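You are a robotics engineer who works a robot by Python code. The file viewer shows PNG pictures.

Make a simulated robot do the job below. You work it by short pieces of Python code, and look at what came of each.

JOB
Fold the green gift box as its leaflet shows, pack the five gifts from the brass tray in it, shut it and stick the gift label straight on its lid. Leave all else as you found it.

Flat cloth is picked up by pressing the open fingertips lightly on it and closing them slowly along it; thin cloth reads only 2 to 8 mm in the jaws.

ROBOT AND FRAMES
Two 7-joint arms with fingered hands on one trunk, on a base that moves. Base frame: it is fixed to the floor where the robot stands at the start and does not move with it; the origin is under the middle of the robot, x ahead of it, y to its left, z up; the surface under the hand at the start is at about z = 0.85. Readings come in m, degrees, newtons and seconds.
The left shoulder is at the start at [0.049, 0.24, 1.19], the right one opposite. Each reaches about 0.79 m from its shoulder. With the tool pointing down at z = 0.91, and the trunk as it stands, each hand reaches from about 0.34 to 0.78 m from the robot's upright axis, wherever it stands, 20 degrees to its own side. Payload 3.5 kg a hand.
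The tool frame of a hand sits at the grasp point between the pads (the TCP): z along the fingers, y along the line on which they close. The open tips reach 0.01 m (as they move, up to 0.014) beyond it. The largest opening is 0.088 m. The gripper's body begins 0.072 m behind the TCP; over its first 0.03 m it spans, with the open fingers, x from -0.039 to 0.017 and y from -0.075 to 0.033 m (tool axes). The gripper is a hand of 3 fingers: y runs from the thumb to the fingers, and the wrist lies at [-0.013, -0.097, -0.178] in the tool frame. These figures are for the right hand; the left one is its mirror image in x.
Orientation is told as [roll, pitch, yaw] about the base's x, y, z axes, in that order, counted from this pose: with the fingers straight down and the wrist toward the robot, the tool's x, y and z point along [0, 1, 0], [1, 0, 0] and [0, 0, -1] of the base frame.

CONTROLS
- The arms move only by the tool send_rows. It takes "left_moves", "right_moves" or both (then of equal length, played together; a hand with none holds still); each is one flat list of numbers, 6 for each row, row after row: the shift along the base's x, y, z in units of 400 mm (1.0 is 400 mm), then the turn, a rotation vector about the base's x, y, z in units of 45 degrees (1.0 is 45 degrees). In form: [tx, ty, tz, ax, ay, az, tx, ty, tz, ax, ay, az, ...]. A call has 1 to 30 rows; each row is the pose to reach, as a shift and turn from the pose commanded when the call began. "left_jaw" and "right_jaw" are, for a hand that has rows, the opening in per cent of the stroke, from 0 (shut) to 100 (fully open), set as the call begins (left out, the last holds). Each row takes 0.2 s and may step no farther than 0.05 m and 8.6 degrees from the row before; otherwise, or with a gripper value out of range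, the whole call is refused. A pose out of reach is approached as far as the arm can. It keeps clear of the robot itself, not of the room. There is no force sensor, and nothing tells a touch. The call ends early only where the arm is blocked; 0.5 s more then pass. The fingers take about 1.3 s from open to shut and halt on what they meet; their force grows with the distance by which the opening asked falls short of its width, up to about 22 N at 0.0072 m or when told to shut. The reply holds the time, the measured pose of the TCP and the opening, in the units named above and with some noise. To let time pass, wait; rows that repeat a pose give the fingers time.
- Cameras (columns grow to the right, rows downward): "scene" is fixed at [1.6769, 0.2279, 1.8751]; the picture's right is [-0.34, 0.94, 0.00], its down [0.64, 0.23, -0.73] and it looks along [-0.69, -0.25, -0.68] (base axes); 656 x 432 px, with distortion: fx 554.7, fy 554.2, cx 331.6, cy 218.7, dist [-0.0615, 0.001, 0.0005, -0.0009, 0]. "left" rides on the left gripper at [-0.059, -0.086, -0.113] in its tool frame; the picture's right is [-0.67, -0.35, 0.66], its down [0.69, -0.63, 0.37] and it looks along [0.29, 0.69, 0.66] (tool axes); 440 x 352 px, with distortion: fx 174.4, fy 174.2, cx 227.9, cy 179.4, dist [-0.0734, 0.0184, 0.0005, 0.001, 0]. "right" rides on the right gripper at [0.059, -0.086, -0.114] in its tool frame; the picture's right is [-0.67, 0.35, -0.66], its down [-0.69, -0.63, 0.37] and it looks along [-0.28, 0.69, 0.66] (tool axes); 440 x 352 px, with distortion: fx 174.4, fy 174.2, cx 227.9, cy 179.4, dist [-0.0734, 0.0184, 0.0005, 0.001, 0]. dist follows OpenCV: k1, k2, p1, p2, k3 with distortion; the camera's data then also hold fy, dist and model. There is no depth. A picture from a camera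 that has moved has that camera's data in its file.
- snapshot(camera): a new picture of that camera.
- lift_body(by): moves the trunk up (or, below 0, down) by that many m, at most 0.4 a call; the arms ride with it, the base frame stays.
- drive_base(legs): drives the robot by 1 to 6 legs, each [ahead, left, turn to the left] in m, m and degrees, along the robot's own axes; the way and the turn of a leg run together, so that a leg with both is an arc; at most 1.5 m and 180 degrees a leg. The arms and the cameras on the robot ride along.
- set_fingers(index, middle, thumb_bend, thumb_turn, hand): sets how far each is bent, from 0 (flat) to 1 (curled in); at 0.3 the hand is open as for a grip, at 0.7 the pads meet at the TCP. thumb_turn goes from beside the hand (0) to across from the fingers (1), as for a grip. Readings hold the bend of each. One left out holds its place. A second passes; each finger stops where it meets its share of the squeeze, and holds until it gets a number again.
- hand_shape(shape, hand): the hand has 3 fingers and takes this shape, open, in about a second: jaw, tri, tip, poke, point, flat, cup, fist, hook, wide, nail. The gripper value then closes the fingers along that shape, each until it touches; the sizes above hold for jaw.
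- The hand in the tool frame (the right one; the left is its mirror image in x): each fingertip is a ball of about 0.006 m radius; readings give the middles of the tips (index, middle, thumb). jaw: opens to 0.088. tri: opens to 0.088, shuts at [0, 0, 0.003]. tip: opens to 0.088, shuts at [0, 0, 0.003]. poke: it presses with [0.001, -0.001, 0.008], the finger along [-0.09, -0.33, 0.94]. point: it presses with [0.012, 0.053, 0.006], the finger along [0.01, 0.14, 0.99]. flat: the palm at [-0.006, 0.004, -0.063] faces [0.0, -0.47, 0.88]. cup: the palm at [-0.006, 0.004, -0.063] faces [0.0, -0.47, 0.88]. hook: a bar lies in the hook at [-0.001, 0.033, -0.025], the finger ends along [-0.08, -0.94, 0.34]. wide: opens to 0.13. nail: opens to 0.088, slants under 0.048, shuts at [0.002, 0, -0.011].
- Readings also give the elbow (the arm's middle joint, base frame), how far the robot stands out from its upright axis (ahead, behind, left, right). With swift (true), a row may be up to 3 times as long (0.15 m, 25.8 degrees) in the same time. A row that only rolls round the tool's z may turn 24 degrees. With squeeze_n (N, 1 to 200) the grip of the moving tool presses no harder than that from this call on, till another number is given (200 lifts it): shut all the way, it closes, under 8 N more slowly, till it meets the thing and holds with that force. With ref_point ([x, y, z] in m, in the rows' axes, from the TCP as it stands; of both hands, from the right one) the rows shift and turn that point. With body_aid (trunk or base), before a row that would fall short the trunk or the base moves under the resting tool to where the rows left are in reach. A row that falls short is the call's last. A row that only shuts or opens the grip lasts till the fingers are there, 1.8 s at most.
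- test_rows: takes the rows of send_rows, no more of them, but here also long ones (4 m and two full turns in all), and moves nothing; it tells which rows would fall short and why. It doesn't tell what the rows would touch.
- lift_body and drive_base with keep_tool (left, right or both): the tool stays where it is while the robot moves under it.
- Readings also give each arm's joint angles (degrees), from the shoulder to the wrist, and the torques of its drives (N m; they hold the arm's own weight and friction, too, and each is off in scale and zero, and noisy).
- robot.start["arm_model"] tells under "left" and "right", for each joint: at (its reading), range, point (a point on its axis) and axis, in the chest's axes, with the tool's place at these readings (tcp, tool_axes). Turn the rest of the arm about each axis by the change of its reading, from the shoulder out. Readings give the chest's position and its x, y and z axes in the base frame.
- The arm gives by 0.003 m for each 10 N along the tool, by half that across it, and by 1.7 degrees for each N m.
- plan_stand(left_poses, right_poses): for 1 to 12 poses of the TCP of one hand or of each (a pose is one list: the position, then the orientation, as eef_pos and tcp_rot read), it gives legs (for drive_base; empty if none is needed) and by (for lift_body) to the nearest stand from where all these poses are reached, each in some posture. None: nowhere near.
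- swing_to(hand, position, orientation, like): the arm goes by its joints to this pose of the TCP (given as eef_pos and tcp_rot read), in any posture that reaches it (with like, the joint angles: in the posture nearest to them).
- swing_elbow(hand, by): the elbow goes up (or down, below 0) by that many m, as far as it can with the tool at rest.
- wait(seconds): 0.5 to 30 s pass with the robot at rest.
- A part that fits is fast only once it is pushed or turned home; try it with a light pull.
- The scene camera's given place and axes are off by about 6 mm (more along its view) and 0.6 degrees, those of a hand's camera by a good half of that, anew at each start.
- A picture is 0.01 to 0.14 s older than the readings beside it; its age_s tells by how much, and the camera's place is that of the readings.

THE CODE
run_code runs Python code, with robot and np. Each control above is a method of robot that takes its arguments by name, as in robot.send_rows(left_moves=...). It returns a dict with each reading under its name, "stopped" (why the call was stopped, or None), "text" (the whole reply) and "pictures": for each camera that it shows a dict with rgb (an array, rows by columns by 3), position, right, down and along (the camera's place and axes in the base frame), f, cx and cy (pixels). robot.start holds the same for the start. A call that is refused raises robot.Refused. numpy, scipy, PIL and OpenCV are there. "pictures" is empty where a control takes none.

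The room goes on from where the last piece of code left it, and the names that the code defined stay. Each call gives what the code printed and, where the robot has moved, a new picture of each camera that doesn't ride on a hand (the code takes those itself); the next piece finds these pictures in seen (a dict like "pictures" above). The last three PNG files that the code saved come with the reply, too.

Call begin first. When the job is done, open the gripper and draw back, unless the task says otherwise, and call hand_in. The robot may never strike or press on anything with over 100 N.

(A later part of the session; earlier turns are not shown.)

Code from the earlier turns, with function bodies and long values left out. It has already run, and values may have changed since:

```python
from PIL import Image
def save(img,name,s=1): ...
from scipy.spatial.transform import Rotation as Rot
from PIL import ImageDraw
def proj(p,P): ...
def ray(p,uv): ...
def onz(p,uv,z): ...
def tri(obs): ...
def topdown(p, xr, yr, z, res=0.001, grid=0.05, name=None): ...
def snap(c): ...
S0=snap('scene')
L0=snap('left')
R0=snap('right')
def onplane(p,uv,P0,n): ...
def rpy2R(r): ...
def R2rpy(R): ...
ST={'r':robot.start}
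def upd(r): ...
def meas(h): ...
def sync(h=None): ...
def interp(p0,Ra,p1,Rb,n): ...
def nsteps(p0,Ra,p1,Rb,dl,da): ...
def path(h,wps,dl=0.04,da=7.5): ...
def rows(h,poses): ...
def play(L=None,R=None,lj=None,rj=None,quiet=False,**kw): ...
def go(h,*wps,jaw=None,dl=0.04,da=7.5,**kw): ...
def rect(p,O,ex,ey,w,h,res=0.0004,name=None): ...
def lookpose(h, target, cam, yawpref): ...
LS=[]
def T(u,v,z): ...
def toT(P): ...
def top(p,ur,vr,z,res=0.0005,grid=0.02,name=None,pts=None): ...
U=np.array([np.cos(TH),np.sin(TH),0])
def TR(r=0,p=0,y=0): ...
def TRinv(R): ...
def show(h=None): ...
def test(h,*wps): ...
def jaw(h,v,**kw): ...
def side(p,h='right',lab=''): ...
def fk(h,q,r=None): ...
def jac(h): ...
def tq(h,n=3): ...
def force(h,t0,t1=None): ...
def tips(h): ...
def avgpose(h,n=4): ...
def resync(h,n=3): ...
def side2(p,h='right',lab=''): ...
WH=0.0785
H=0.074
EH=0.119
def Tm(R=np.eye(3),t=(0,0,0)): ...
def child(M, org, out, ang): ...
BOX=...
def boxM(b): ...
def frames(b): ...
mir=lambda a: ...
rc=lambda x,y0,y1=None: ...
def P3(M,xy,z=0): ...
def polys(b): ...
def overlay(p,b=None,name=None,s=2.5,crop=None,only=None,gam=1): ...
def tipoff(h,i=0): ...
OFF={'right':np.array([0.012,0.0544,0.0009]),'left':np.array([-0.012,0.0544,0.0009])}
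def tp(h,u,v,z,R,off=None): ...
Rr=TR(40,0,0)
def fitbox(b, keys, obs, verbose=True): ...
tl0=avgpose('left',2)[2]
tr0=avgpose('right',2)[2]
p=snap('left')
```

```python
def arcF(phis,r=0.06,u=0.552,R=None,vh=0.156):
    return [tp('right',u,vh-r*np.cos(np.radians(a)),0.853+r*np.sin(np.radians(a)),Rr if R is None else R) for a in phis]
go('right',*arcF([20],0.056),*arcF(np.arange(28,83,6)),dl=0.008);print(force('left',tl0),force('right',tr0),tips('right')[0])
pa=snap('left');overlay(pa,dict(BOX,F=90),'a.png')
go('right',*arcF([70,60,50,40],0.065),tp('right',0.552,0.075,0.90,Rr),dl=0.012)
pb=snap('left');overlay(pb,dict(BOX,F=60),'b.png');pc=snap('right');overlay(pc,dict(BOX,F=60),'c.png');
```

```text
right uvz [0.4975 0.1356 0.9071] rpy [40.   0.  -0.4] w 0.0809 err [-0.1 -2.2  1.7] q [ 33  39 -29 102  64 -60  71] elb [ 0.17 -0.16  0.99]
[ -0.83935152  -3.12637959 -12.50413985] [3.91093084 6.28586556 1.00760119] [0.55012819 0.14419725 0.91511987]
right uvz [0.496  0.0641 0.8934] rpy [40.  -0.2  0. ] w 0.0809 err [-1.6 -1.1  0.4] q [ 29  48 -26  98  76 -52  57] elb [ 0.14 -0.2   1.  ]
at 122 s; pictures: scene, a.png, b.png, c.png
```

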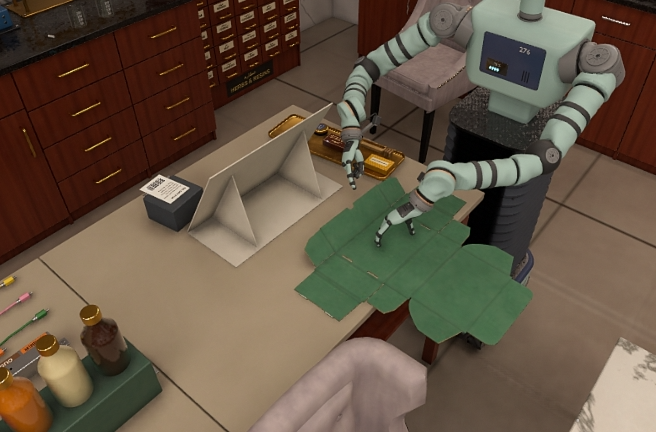

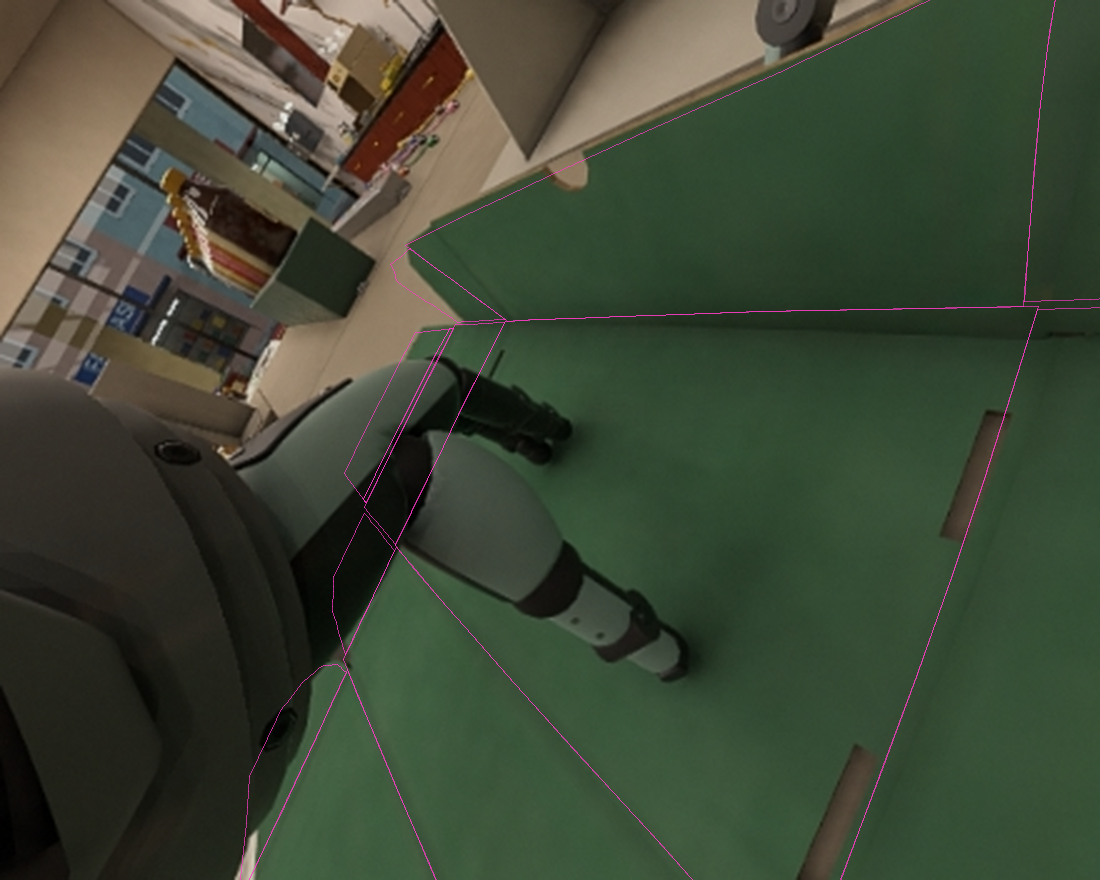

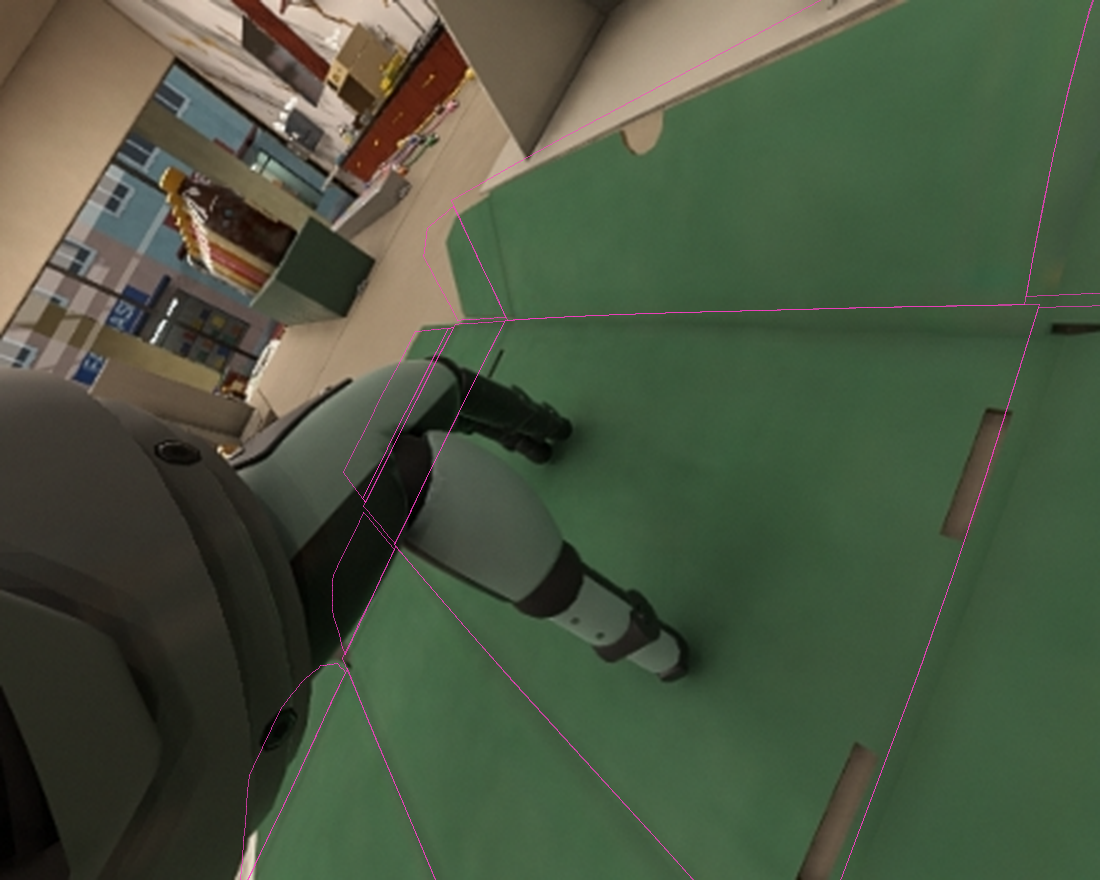

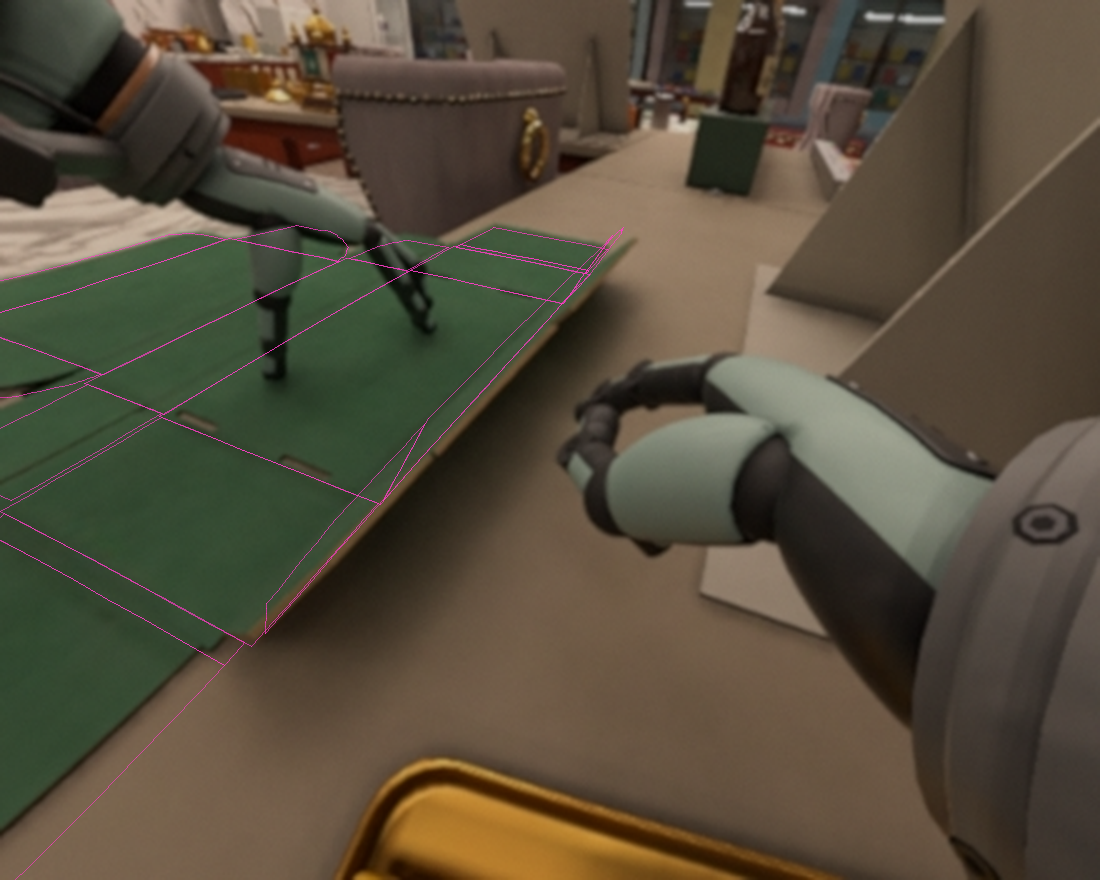

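```python
ob=lambda p:[(p,'base',(-0.1135,-0.056),(986,411),2.5),(p,'base',(-0.1185,-0.056),(1010,414),2.5),(p,'base',(-0.1185,-0.025),(963,542),2.5),(p,'base',(-0.1135,0.025),(858,744),2.5),(p,'base',(0.116,-0.056),(501,351),2.5)]
b1=fitbox(BOX,['u','v','yaw','F'],ob(pa)+[(pa,'F',(H,EH),(432,222),2.5),(pa,'F',(H,0.01),(549,171),2.5),(pa,'F',(H,-0.01),(584,156),2.5)])
b2=fitbox(dict(BOX,F=40),['u','v','yaw','F'],ob(pb)+[(pb,'F',(H,EH),(490,193),2.5),(pb,'F',(H,0.01),(623,130),2.5),(pb,'F',(H,-0.01),(663,111),2.5)])
```

```text
{'u': np.float64(0.6235), 'v': np.float64(0.2378), 'yaw': np.float64(-1.2943), 'F': np.float64(76.6487)} res [-0.9  0.1  1.   0.4  1.6  0.2 -1.3  1.1 -1.5  0.9 -2.4 -0.6 -3.8 -3.5 -3.3 -4.6]
{'u': np.float64(0.6237), 'v': np.float64(0.238), 'yaw': np.float64(-1.2865), 'F': np.float64(41.7488)} res [-1.  -0.4  0.8 -0.2  1.5 -0.4 -1.5  0.6 -1.8  0.6  0.  -0.3  0.1 -0.4 -0.  -0.1]
at 122 s; pictures: none, as the robot has not moved
```

```python
BOX=b2
go('left',(T(0.60,0.25,0.872),TR(0,0,-30)),(T(0.595,0.272,0.872),TR(0,0,-20)),(T(0.595,0.272,0.858),TR(0,0,-20)),dl=0.006);print(force('left',tl0))
vh=0.160
go('right',tp('right',0.58,0.085,0.875,Rr),*arcF([25,35],0.062,0.58,vh=vh),*arcF(np.arange(42,121,6),0.062,0.58,vh=vh),dl=0.008);print(force('left',tl0),force('right',tr0),tips('right')[0])
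pa=snap('left');overlay(pa,dict(BOX,F=125),'a.png')
go('right',*arcF([105,90,75,60,50],0.065,0.58,vh=vh),dl=0.012)
pb=snap('left');overlay(pb,dict(BOX,F=85),'b.png');
```

```text
left uvz [0.5964 0.272  0.8618] rpy [ -0.2  -0.7 -19.8] w 0.0882 err [1.4 0.  3.8] q [ 59  13 -38  60  48 -71  43] elb [0.27 0.49 1.03]
[ -0.44687896  -0.23476489 -10.4367351 ]
right uvz [0.5252 0.1792 0.9015] rpy [40.1 -0.4 -0.4] w 0.0 err [-0.4 -2.   1.8] q [ 39  32 -33  93  60 -58  72] elb [ 0.2  -0.11  0.99]
[ -2.77465159  -1.83852524 -11.75316594] [ 7.20282032  9.90435899 -2.9821945 ] [0.57863734 0.18667333 0.91042739]
right uvz [0.5253 0.1072 0.8954] rpy [40.  0.  0.] w 0.0807 err [-0.3 -1.3 -0.4] q [ 35  41 -30  93  71 -54  60] elb [ 0.18 -0.16  1.  ]
at 132 s; pictures: scene, a.png, b.png
```

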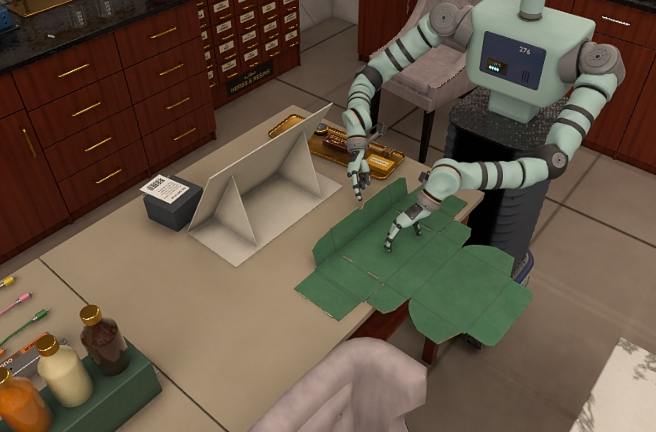

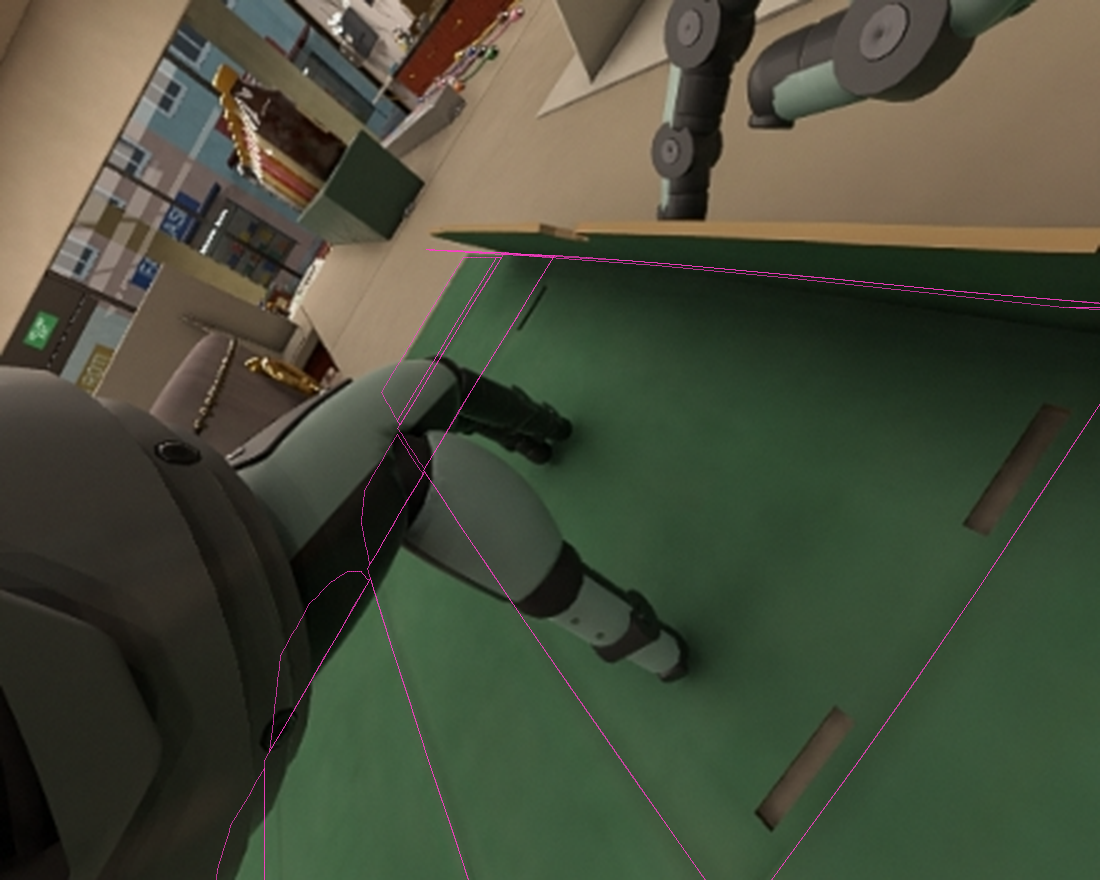

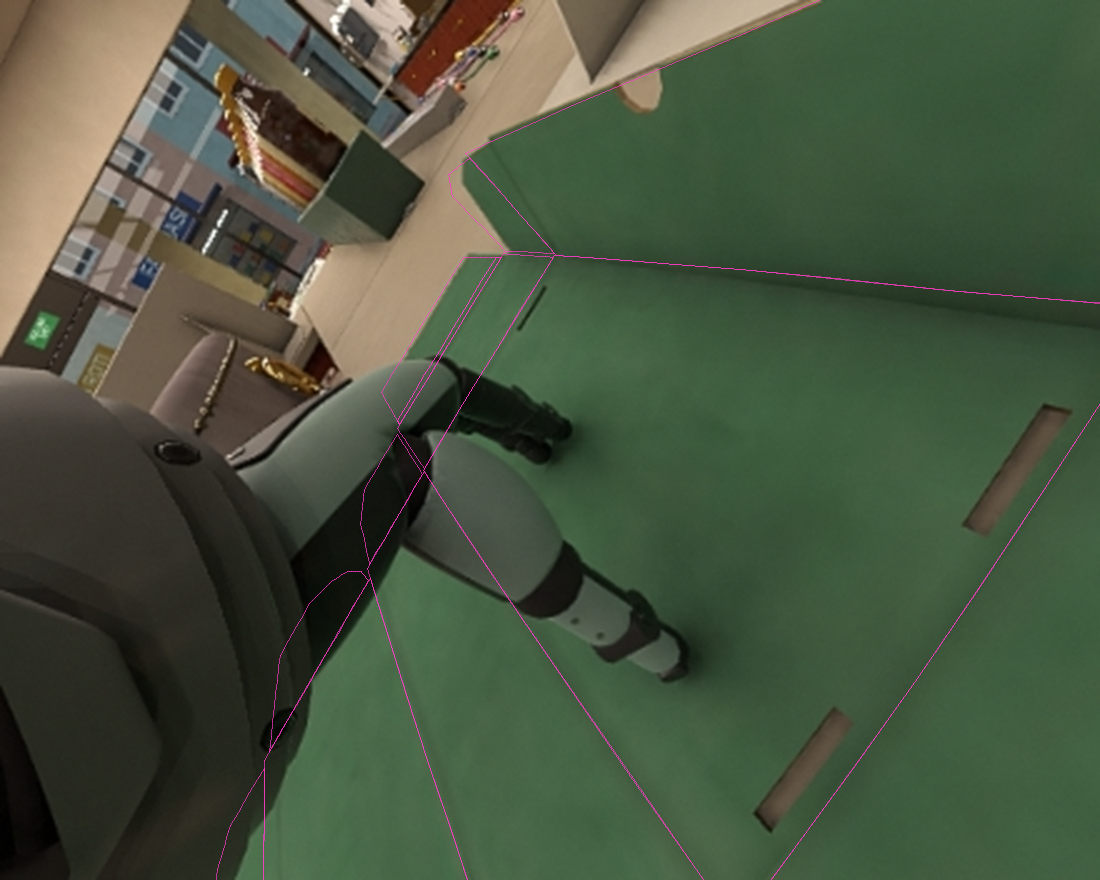

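```python
ob=lambda p:[(p,'base',(-0.1135,-0.056),(1042,404),2.5),(p,'base',(-0.1135,-0.025),(963,524),2.5),(p,'base',(-0.1135,0.025),(835,708),2.5),(p,'base',(-0.1135,0.056),(755,814),2.5),(p,'base',(0.116,-0.056),(546,286),2.5),(p,'base',(0.116,-0.025),(519,330),2.5)]
b1=fitbox(dict(BOX,F=110),['u','v','yaw','F'],ob(pa)+[(pa,'F',(H,0.01),(541,233),2.5),(pa,'F',(H,-0.01),(586,239),2.5)])
b2=fitbox(dict(BOX,F=70),['u','v','yaw','F'],ob(pb)+[(pb,'F',(H,EH),(490,139),2.5),(pb,'F',(H,0.01),(619,87),2.5),(pb,'F',(H,-0.01),(660,69),2.5)])
BOX=b2
```

```text
{'u': np.float64(0.6238), 'v': np.float64(0.2374), 'yaw': np.float64(-2.81), 'F': np.float64(120.1862)} res [ 2.9  0.1  1.6 -0.1 -0.5 -0.  -0.9 -0.7 -0.7 -1.4 -1.  -1.7 -1.9  0.4 -7.4 -1.5]
{'u': np.float64(0.6239), 'v': np.float64(0.239), 'yaw': np.float64(-2.1485), 'F': np.float64(75.242)} res [ 0.9  0.1  0.4  0.2 -0.8  1.  -0.8  1.1 -2.1  0.2 -2.2 -0.1 -2.5 -1.8 -3.7 -4.5 -3.5 -4.7]
at 132 s; pictures: none, as the robot has not moved
```

```python
HD=0.0015
def child(M,org,out,ang):
    out=np.array(out,float);y=np.cross([0,0,1.],out);R=np.array([out,y,[0,0,1.]]).T
    return M@Tm(R,np.array(org)-[0,0,HD])@Tm(Rot.from_euler('y',-ang,degrees=True).as_matrix())@Tm(t=(0,0,HD))
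go('right',*arcF(np.arange(60,137,4),0.062,0.585,vh=vh),dl=0.008);print(force('left',tl0),force('right',tr0),tips('right')[0])
pa=snap('left');overlay(pa,dict(BOX,F=134),'a.png')
go('right',*arcF([120,105,90,75,60,50],0.065,0.585,vh=vh),dl=0.012)
pb=snap('left');overlay(pb,dict(BOX,F=90),'b.png');
upd(robot.wait(seconds=20));pc=snap('left');overlay(pc,dict(BOX,F=90),'c.png');
```

```text
right uvz [0.5305 0.1927 0.8908] rpy [40.  -0.3 -0.3] w 0.0003 err [-0.1 -2.1  1.8] q [ 40  30 -34  90  58 -56  71] elb [ 0.21 -0.1   0.99]
[ -1.06379433  -2.96573612 -13.2766559 ] [ 6.79382687 10.80579614 -6.34495485] [0.5851906  0.20086361 0.89936063]
right uvz [0.5308 0.1071 0.8962] rpy [39.9  0.   0.1] w 0.0003 err [ 0.2 -1.3  0.4] q [ 36  40 -29  91  72 -55  59] elb [ 0.18 -0.16  1.  ]
at 160 s; pictures: scene, a.png, b.png, c.png
```

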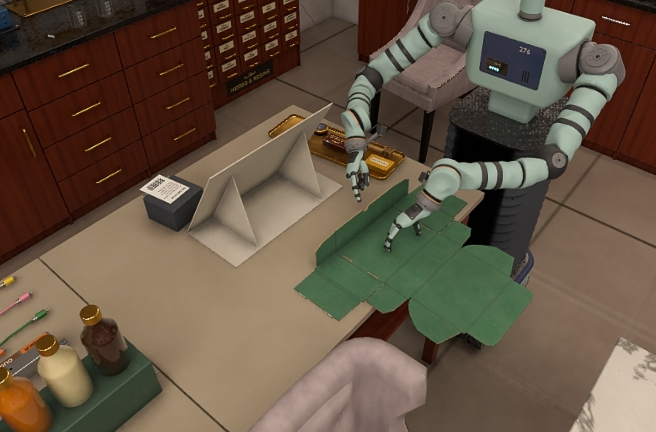

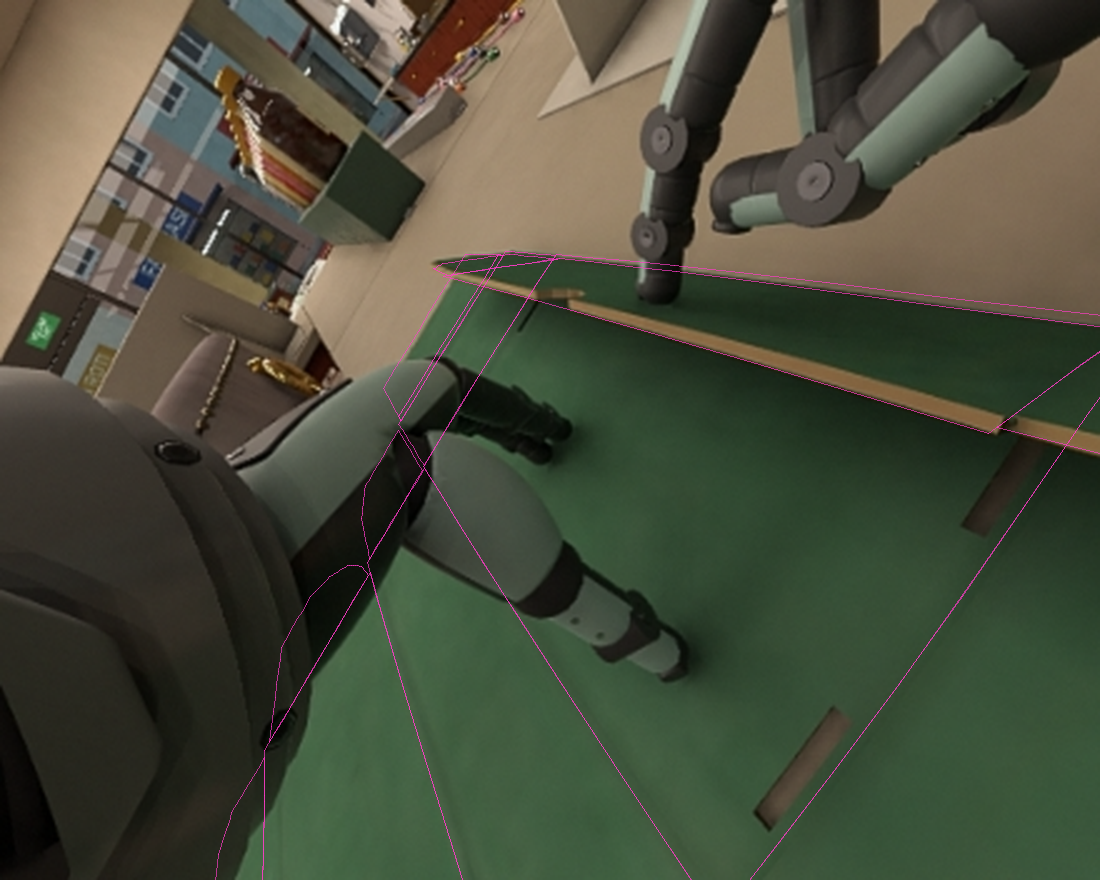

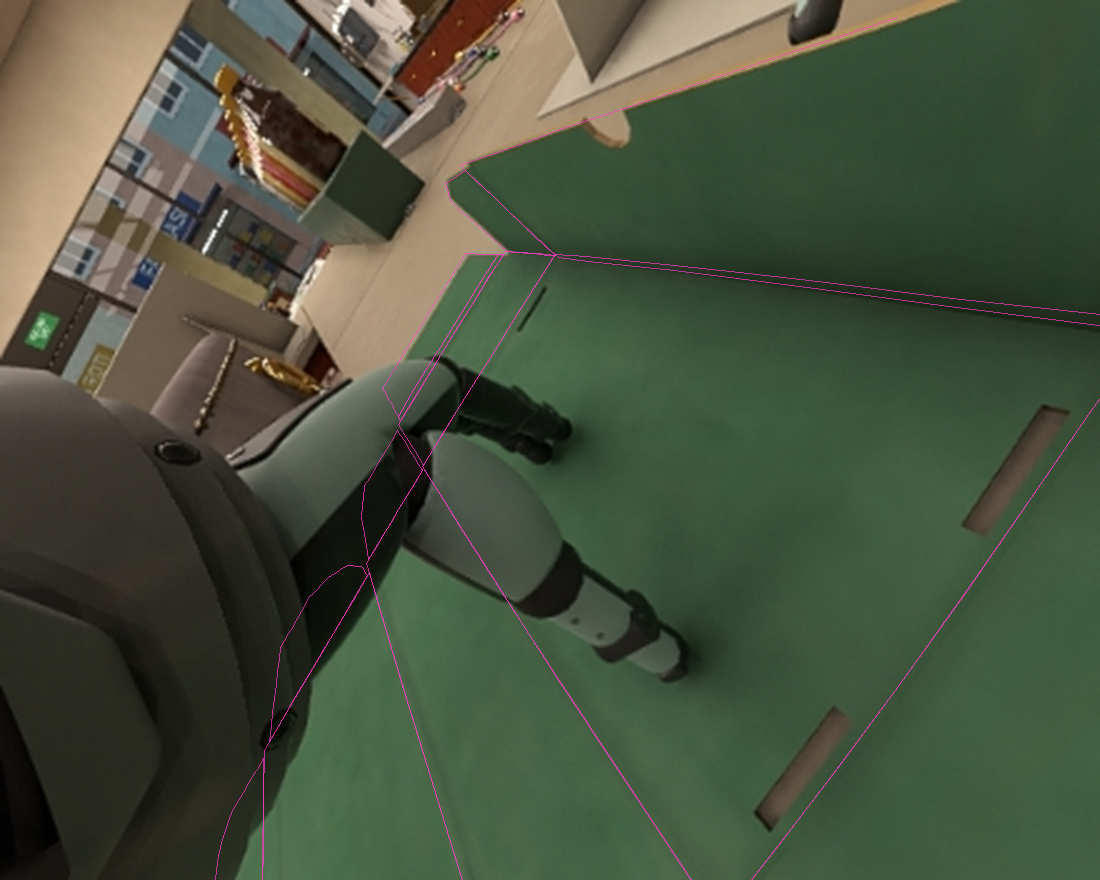

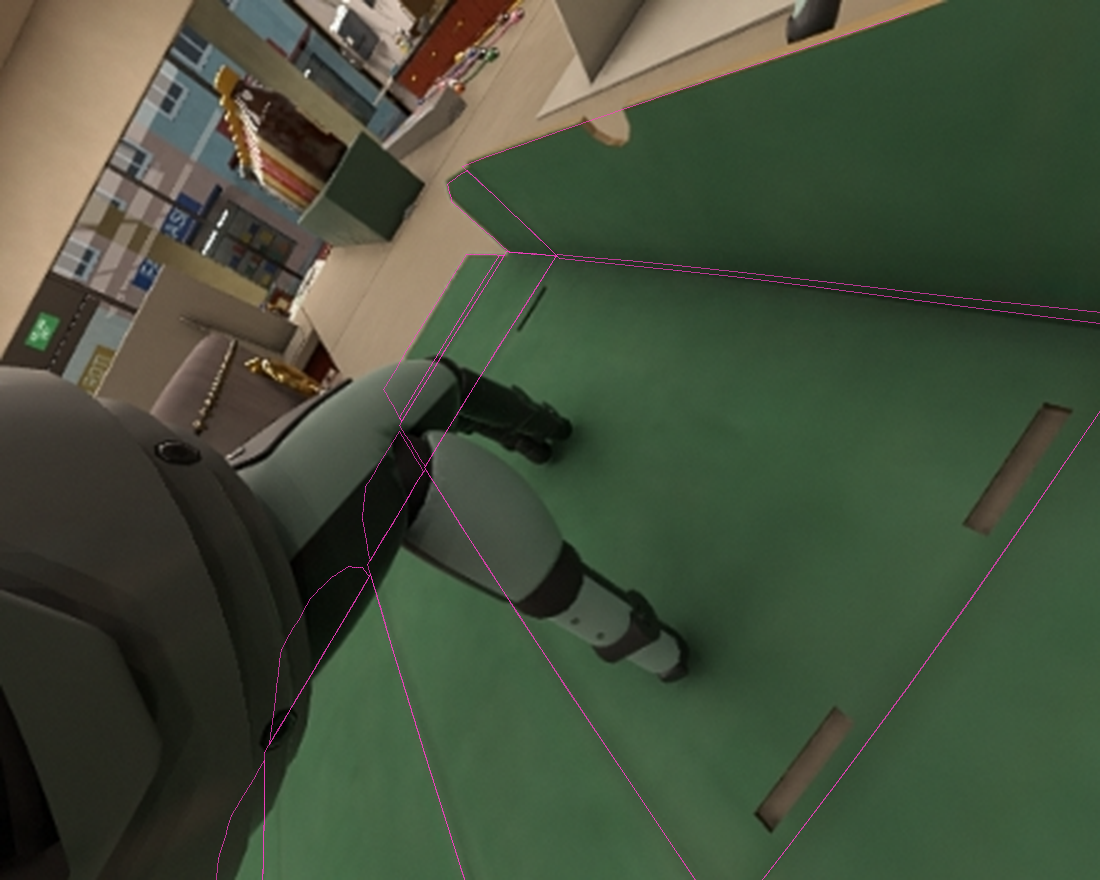

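```python
BOX['F']=90
go('right',tp('right',0.55,0.09,0.93,Rr),(T(0.42,0.08,1.0),TR(10,0,10)),quiet=True)
go('left',(T(0.595,0.272,0.90),TR(0,0,-20)),(T(0.52,0.36,0.98),TR(0,0,-20)),(T(0.36,0.50,0.96),TR(0,-20,-20)),quiet=True)
upd(robot.hand_shape(shape='point',hand='left'));upd(robot.hand_shape(shape='jaw',hand='right'))
print(tipoff('left'))
Rl0=TR(0,-77,-30)
test('left',tp('left',0.41,0.50,0.90,TR(0,-50,-30)),tp('left',0.41,0.45,0.82,Rl0),tp('left',0.54,0.38,0.825,Rl0))
test('right',(T(0.56,0.26,1.0),TR(0,0,30)),(T(0.56,0.26,0.86),TR(0,0,30)));
```

```text
[-0.0119  0.052  -0.0003]
left hand would fall short: row 6 (row 6: the arm is stretched; short by 0.006 m and 0.0 degrees; the last pose is in reach with the trunk moved by -0.05 m; with body_aid the robot looks for a place from which the rows are in reach)
every row is in reach
at 167 s; pictures: scene
```

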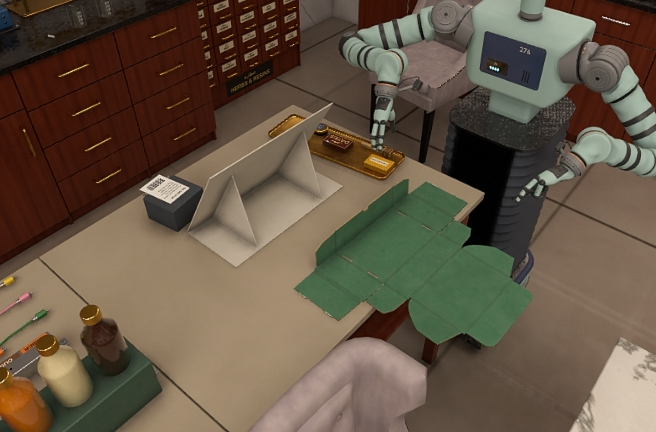

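```python
r=upd(robot.lift_body(by=-0.07,keep_tool='both'));print(r['stopped'],r['chest position'],r['chest axes']);show()
resync('left');resync('right')
def BP(a,b,z,B=None):
    B=B or BOX;y=np.radians(B['yaw']);return T(B['u']+a*np.cos(y)-b*np.sin(y),B['v']+a*np.sin(y)+b*np.cos(y),0.853+z)
def toB(P,B=None):
    B=B or BOX;y=np.radians(B['yaw']);q=toT(P)-[B['u'],B['v'],0.853];return np.array([q[0]*np.cos(y)+q[1]*np.sin(y),-q[0]*np.sin(y)+q[1]*np.cos(y),q[2]])
def BR(r=0,p=0,y=0): return TR(r,p,y+BOX['yaw'])
def tb(h,a,b,z,R,off=None):
    o=OFF[h] if off is None else np.array(off);return (BP(a,b,z)-R@o,R)
def tipsB(h):
    p,R=meas(h);return np.array([toB(p+R@np.array(t)) for t in ST['r'][h+'_fingertips']]).round(4)
OFF={'right':np.array([0.012,0.053,0.0005]),'left':np.array([-0.012,0.053,0.0])}
go('right',(BP(-0.065,0.022,0.15),BR(0,0,30)),(BP(-0.065,0.022,0.03),BR(0,0,30)))
tr0=resync('right')
go('right',(BP(-0.065,0.022,0.003),BR(0,0,30)),dl=0.005);print(force('right',tr0),tipsB('right'))
go('left',tp('left',0.40,0.50,0.90,TR(0,-50,-30)),tp('left',0.40,0.45,0.82,Rl0))
tl0=resync('left')
overlay(snap('left'),BOX,'a.png');overlay(snap('right'),BOX,'b.png');
```

```text
None [0.0561, 0.2438, 1.17] [[0.9341, -0.3375, -0.1166], [0.3398, 0.9405, -0.0001], [0.1097, -0.0395, 0.9932]]
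left uvz [0.3606 0.5015 0.9608] rpy [ -0.4 -19.9 -19.8] w 0.0809 err [0.6 1.5 0.8] q [ -1  53   3 144  61 -74  45] elb [0.01 0.73 0.98]
right uvz [0.4198 0.0797 0.9998] rpy [ 9.9 -0.3 10. ] w 0.083 err [-0.2 -0.3 -0.2] q [ 50  63 -33 128  85 -95  88] elb [ 0.2  -0.22  1.09]
resync left [ 1.2  1.  -1. ]
resync right [ 0.1  0.  -0.6]
right uvz [0.5596 0.2641 0.8816] rpy [-0.3  0.1 28. ] w 0.083 err [-0.1  0.6 -1.4] q [ 67  21 -52  74  62 -76  52] elb [ 0.3  -0.01  1.04]
resync right [-0.3  0.7 -1.4]
right uvz [0.5601 0.2633 0.8612] rpy [ 0.1 -0.4 28.1] w 0.0826 err [ 0.4 -0.1  5.2] q [ 65  20 -52  72  59 -72  51] elb [ 0.29 -0.01  1.03]
[-0.10993533  0.62279033 -8.78651675] [[-0.0249  0.0519  0.0074]
 [-0.0161  0.0392  0.0053]
 [-0.1082 -0.0031  0.007 ]]
left uvz [0.3957 0.4646 0.7673] rpy [  1.  -77.1 -31.3] w 0.0809 err [ 0.  -1.7 -1.1] q [  8  37 -43  71  11  75 -18] elb [0.04 0.65 0.91]
resync left [ 0.1 -1.6 -1. ]
at 184 s; pictures: scene, a.png, b.png
```

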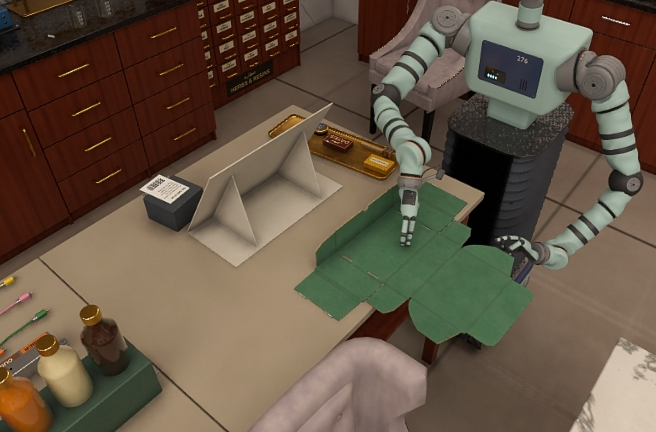

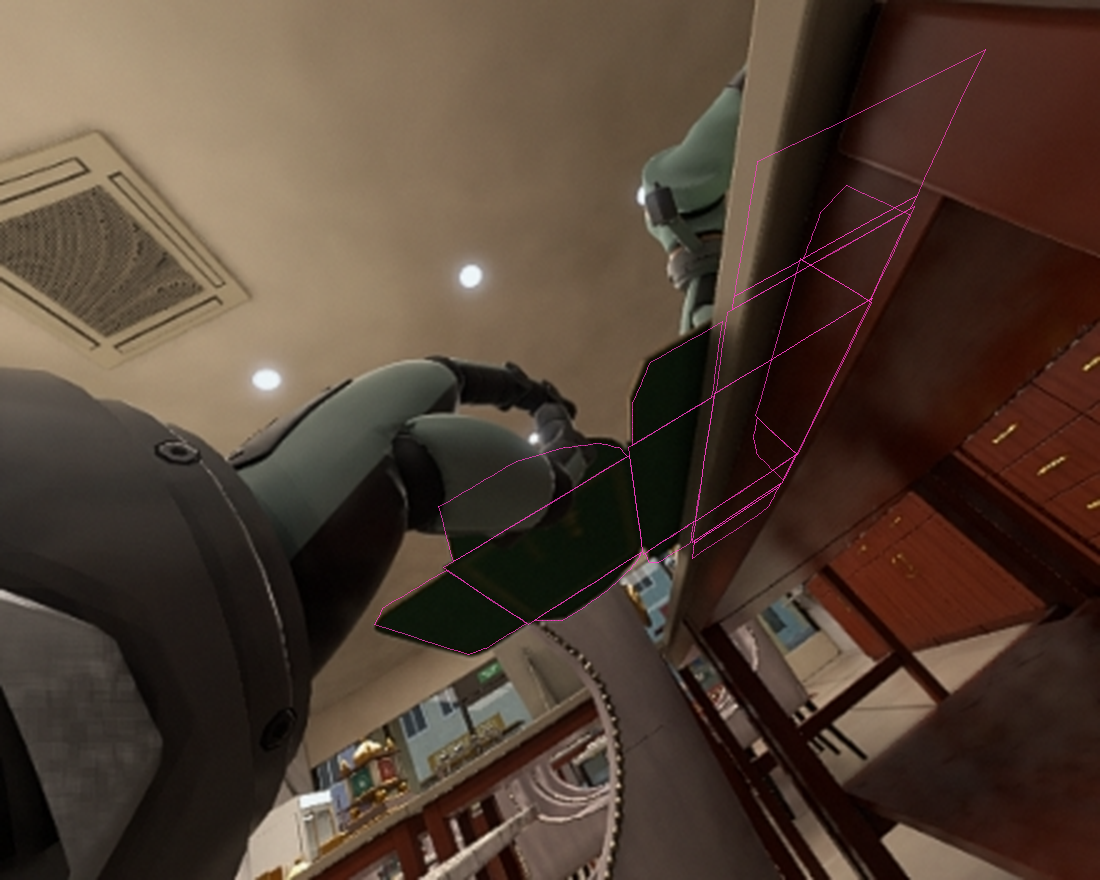

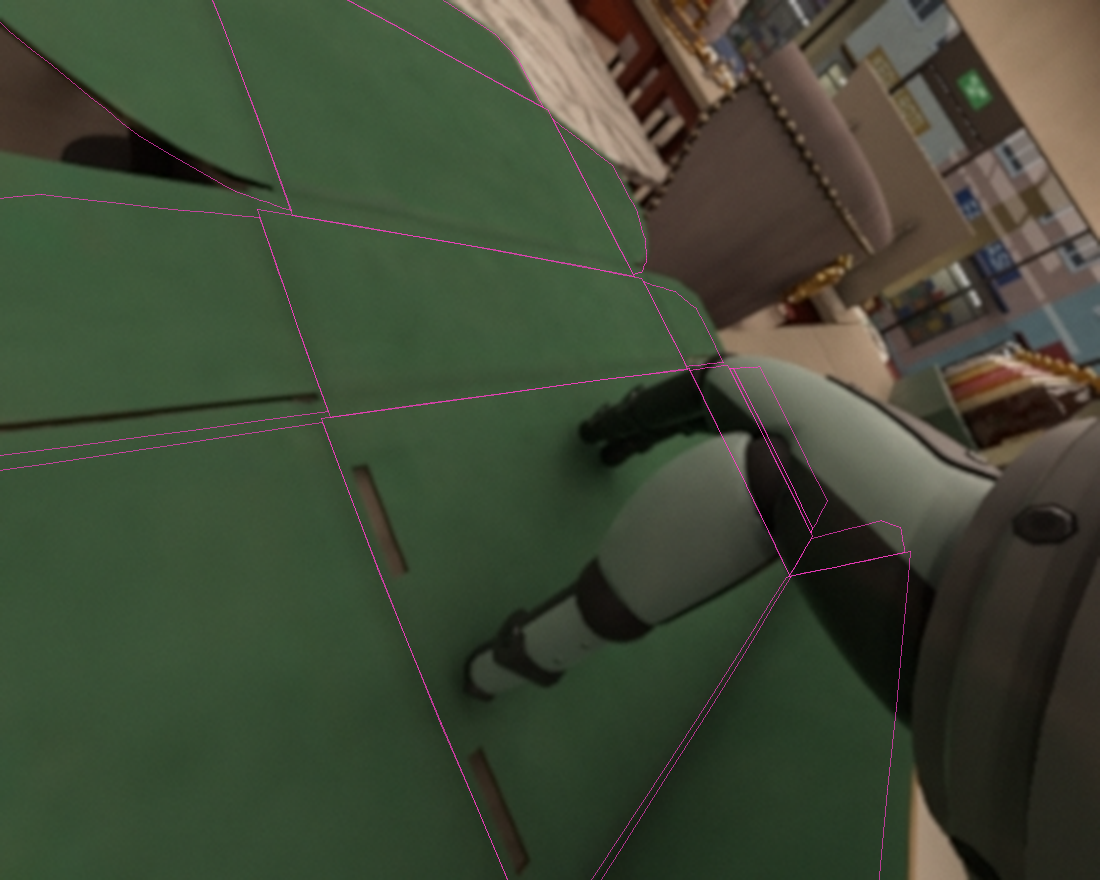

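```python
def tipov(p,h,tipsT,P,R,crop,s=7):
    x0,y0,x1,y1=crop
    rgb=(255*(p['rgb']/255.)**0.6).astype(np.uint8)
    I=Image.fromarray(rgb[y0:y1,x0:x1]).resize((int((x1-x0)*s),int((y1-y0)*s)),Image.LANCZOS);d=ImageDraw.Draw(I)
    for t in tipsT:
        X=P+R@np.array(t);uv=proj(p,X);rr=0.006*174/np.linalg.norm(X-p['position'])*s
        c=(uv+0.5-[x0,y0])*s;d.ellipse([c[0]-rr,c[1]-rr,c[0]+rr,c[1]+rr],outline='red')
    return np.array(I)
s0=robot.start
a=tipov(L0,'left',s0['left_fingertips'],np.array(s0['left_eef_pos']),rpy2R(s0['left_tcp_rot']),(190,155,290,285))
b=tipov(R0,'right',s0['right_fingertips'],np.array(s0['right_eef_pos']),rpy2R(s0['right_tcp_rot']),(170,155,270,285))
save(np.hstack([a,b]),'a.png')
for h,p in (('left',L0),('right',R0)):
    R=rpy2R(s0[h+'_tcp_rot']);print(R.T@(p['position']-s0[h+'_eef_pos']))
test('left',tp('left',0.54,0.38,0.825,Rl0));
```

```text
[-0.05914878 -0.08640238 -0.11404631]
[ 0.05839964 -0.08730041 -0.11484991]
every row is in reach
at 184 s; pictures: scene, a.png
```

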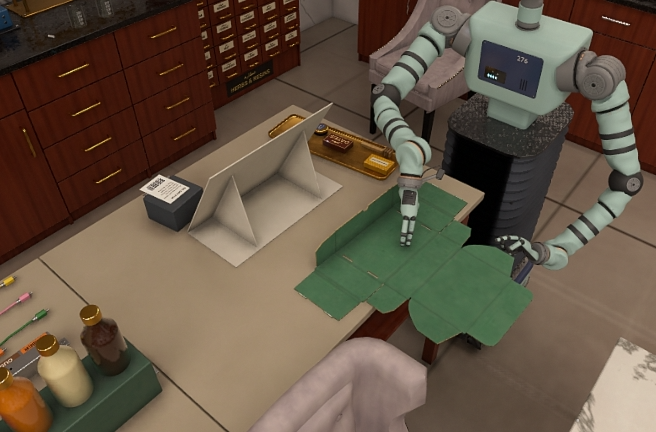

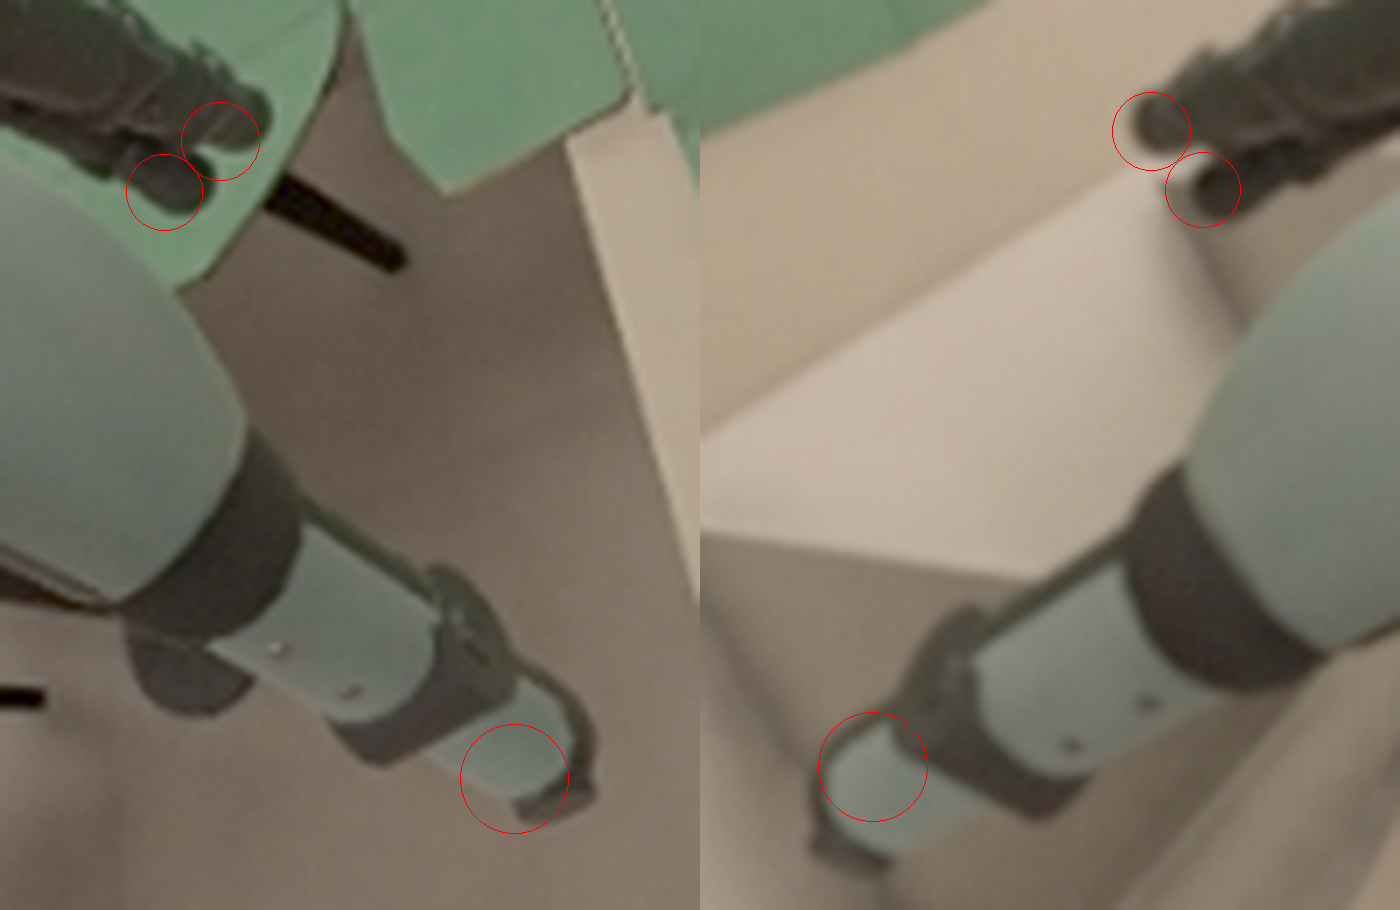

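```python
from scipy.optimize import least_squares
pr_now=robot.snapshot(camera='right')['pictures']['right']
def corr(p,x):
    q=dict(p);Rc=np.array([p['right'],p['down'],p['along']]).T
    q['position']=p['position']+Rc@(np.array(x[:3])*0.001);R2=Rc@Rot.from_rotvec(np.radians(x[3:])).as_matrix()
    q['right'],q['down'],q['along']=R2.T;return q
f25=lambda uv:np.array(uv)/2.5-0.5
PO=[('left',L0,{0:(722,311),1:(838,237),2:(653,168),3:(725,105)}),('right',R0,{0:(125,258),1:(185,362),2:(407,248),3:(445,312)}),
('left',LS[0],{0:(878,371),1:(1037,295),2:(752,191),3:(841,125)}),('left',LS[1],{0:(837,429),1:(977,372),2:(701,183),3:(799,118)}),
('scene',S0,{0:(1040,583),1:(977,547),2:(909,708),3:(844,667)}),('left',pc,{4:(805,767),5:(1015,470)}),('right',pr_now,{4:(380,520),5:(499,810)})]
TO=[]
for h,p,x0,obs_ in (('left',L0,190,[(243,118),(181,184),(545,745)]),('right',R0,170,[(464,121),(522,192),(165,805)])):
    for t,o in zip(s0[h+'_fingertips'],obs_):
        Rc=np.array([p['right'],p['down'],p['along']]).T;R=rpy2R(s0[h+'_tcp_rot'])
        cam=np.array([0.059*(1 if h=='right' else -1),-0.0865,-0.1138])
        TO.append((h,p,p['position']+R@(np.array(t)-cam),np.array(o)/7+[x0,155]-0.5))
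X0=np.zeros((6,2))
for c,p,d in PO:
    for k,uv in d.items():X0[k]=onz(p,f25(uv),0.853)[:2]
idx={'left':0,'right':6,'scene':12}
def res(x):
    o=[]
    for c,p,d in PO:
        q=corr(p,x[idx[c]:idx[c]+6])
        for k,uv in d.items():o+=list((proj(q,np.r_[x[18+2*k:20+2*k]*0.001+X0[k],0.853])-f25(uv))/0.7)
    for h,p,X,uv in TO:o+=list((proj(corr(p,x[idx[h]:idx[h]+6]),X)-uv)/1.0)
    o+=list(x[:18]/np.array([2.5]*3+[0.3]*3+[2.5]*3+[0.3]*3+[5,5,9]+[0.5]*3))
    return np.array(o)
r=least_squares(res,np.zeros(30));print(r.x[:18].reshape(3,6).round(2));print(r.fun.round(1))
CAL={c:r.x[i:i+6] for c,i in idx.items()}
for k in range(6):print(toT(np.r_[r.x[18+2*k:20+2*k]*0.001+X0[k],0.853]))
```

```text
[[-3.59  1.43 -1.03 -0.28  0.08  0.22]
 [ 0.02  1.26  5.16  0.17 -0.31  0.14]
 [-0.65 -0.88 -1.92  0.3  -0.08 -0.24]]
[-0.3 -0.1  0.6 -0.3 -0.6 -0.4 -0.5  0.2  0.  -0.4 -0.6 -0.4 -0.1 -0.3  0.4  0.7 -0.4  0.3 -0.9  0.3  0.1  1.   0.2  1.4  0.7 -0.5  1.  -0.8  0.5
 -0.5  0.5 -0.5  0.1 -0.9  0.1  0.3 -0.2  0.  -0.1  0.4 -1.   0.5  0.1 -0.6 -0.2  1.3 -0.7 -0.4 -0.2  1.   0.7 -1.1  0.4  0.7  0.1  1.1 -0.6 -0.4
  1.7 -1.3 -1.4  0.6 -0.4 -0.9  0.3  0.7  0.   0.5  2.1  0.6 -1.   0.5 -0.1 -0.2 -0.2  0.6 -0.2 -0.5]
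[0.5460885  0.28029207 0.853     ]
[0.5457849  0.19799127 0.853     ]
[0.77578253 0.28003129 0.853     ]
[0.7753747  0.19837714 0.853     ]
[0.51064186 0.28784849 0.853     ]
[0.50744187 0.20654392 0.853     ]
at 184 s; pictures: none, as the robot has not moved
```

```python
def snap(c): return corr(robot.snapshot(camera=c)['pictures'][c],CAL[c])
BOX.update(u=0.624,v=0.2427,yaw=-2.25)
def ori(th): # left hand attitude while raising the back wall
    return BR(0,np.interp(th,[0,30,90,135],[-77,-72,-45,-25]),np.interp(th,[0,90,135],[-28,-45,-50]))
def arcB(ths,r=0.061,a=-0.085,gap=0.0075):
    o=[]
    for th in ths:
        t=np.radians(th);o.append(tb('left',a,WH+r*np.cos(t)+gap*np.sin(t),-0.0015+r*np.sin(t)-gap*np.cos(t),ori(th)))
    return o
go('left',tb('left',-0.15,0.165,-0.03,ori(0)),tb('left',-0.085,0.14,-0.025,ori(0)),dl=0.02)
test('left',*arcB(np.arange(0,100,6)))
go('right',(BP(-0.065,0.020,0.001),BR(0,0,30)),dl=0.005);print(force('right',tr0))
go('left',*arcB(np.arange(0,46,5)),dl=0.006);print(force('right',tr0),tipsB('left')[0],tipsB('right'))
overlay(snap('right'),dict(BOX,B=45),'b.png');overlay(snap('scene'),dict(BOX,B=45),'a.png',s=4,crop=(260,100,560,370));
```

```text
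left uvz [0.54   0.4042 0.7787] rpy [ -1.5 -77.2 -28.6] w 0.0809 err [-0.3  1.9  2.3] q [ 32  22 -44  42  11  73 -11] elb [0.17 0.56 0.91]
every row is in reach
right uvz [0.5602 0.2634 0.8621] rpy [ 0.2 -0.9 27.8] w 0.0827 err [ 0.3 -1.8  8.1] q [ 65  20 -52  72  58 -72  51] elb [ 0.29 -0.01  1.03]
[  1.2246234    2.77267051 -14.95665486]
left uvz [0.5339 0.398  0.8419] rpy [ -0.1 -65.1 -38.2] w 0.0809 err [-0.4  1.8  0.7] q [ 29  40 -46  76  26  39   1] elb [0.15 0.66 0.95]
[  2.50854965   2.86329051 -14.21421333] [-0.0845  0.1297  0.0351] [[-0.0242  0.049   0.0089]
 [-0.016   0.0367  0.0076]
 [-0.1076 -0.0056  0.0071]]
at 190 s; pictures: scene, b.png, a.png
```

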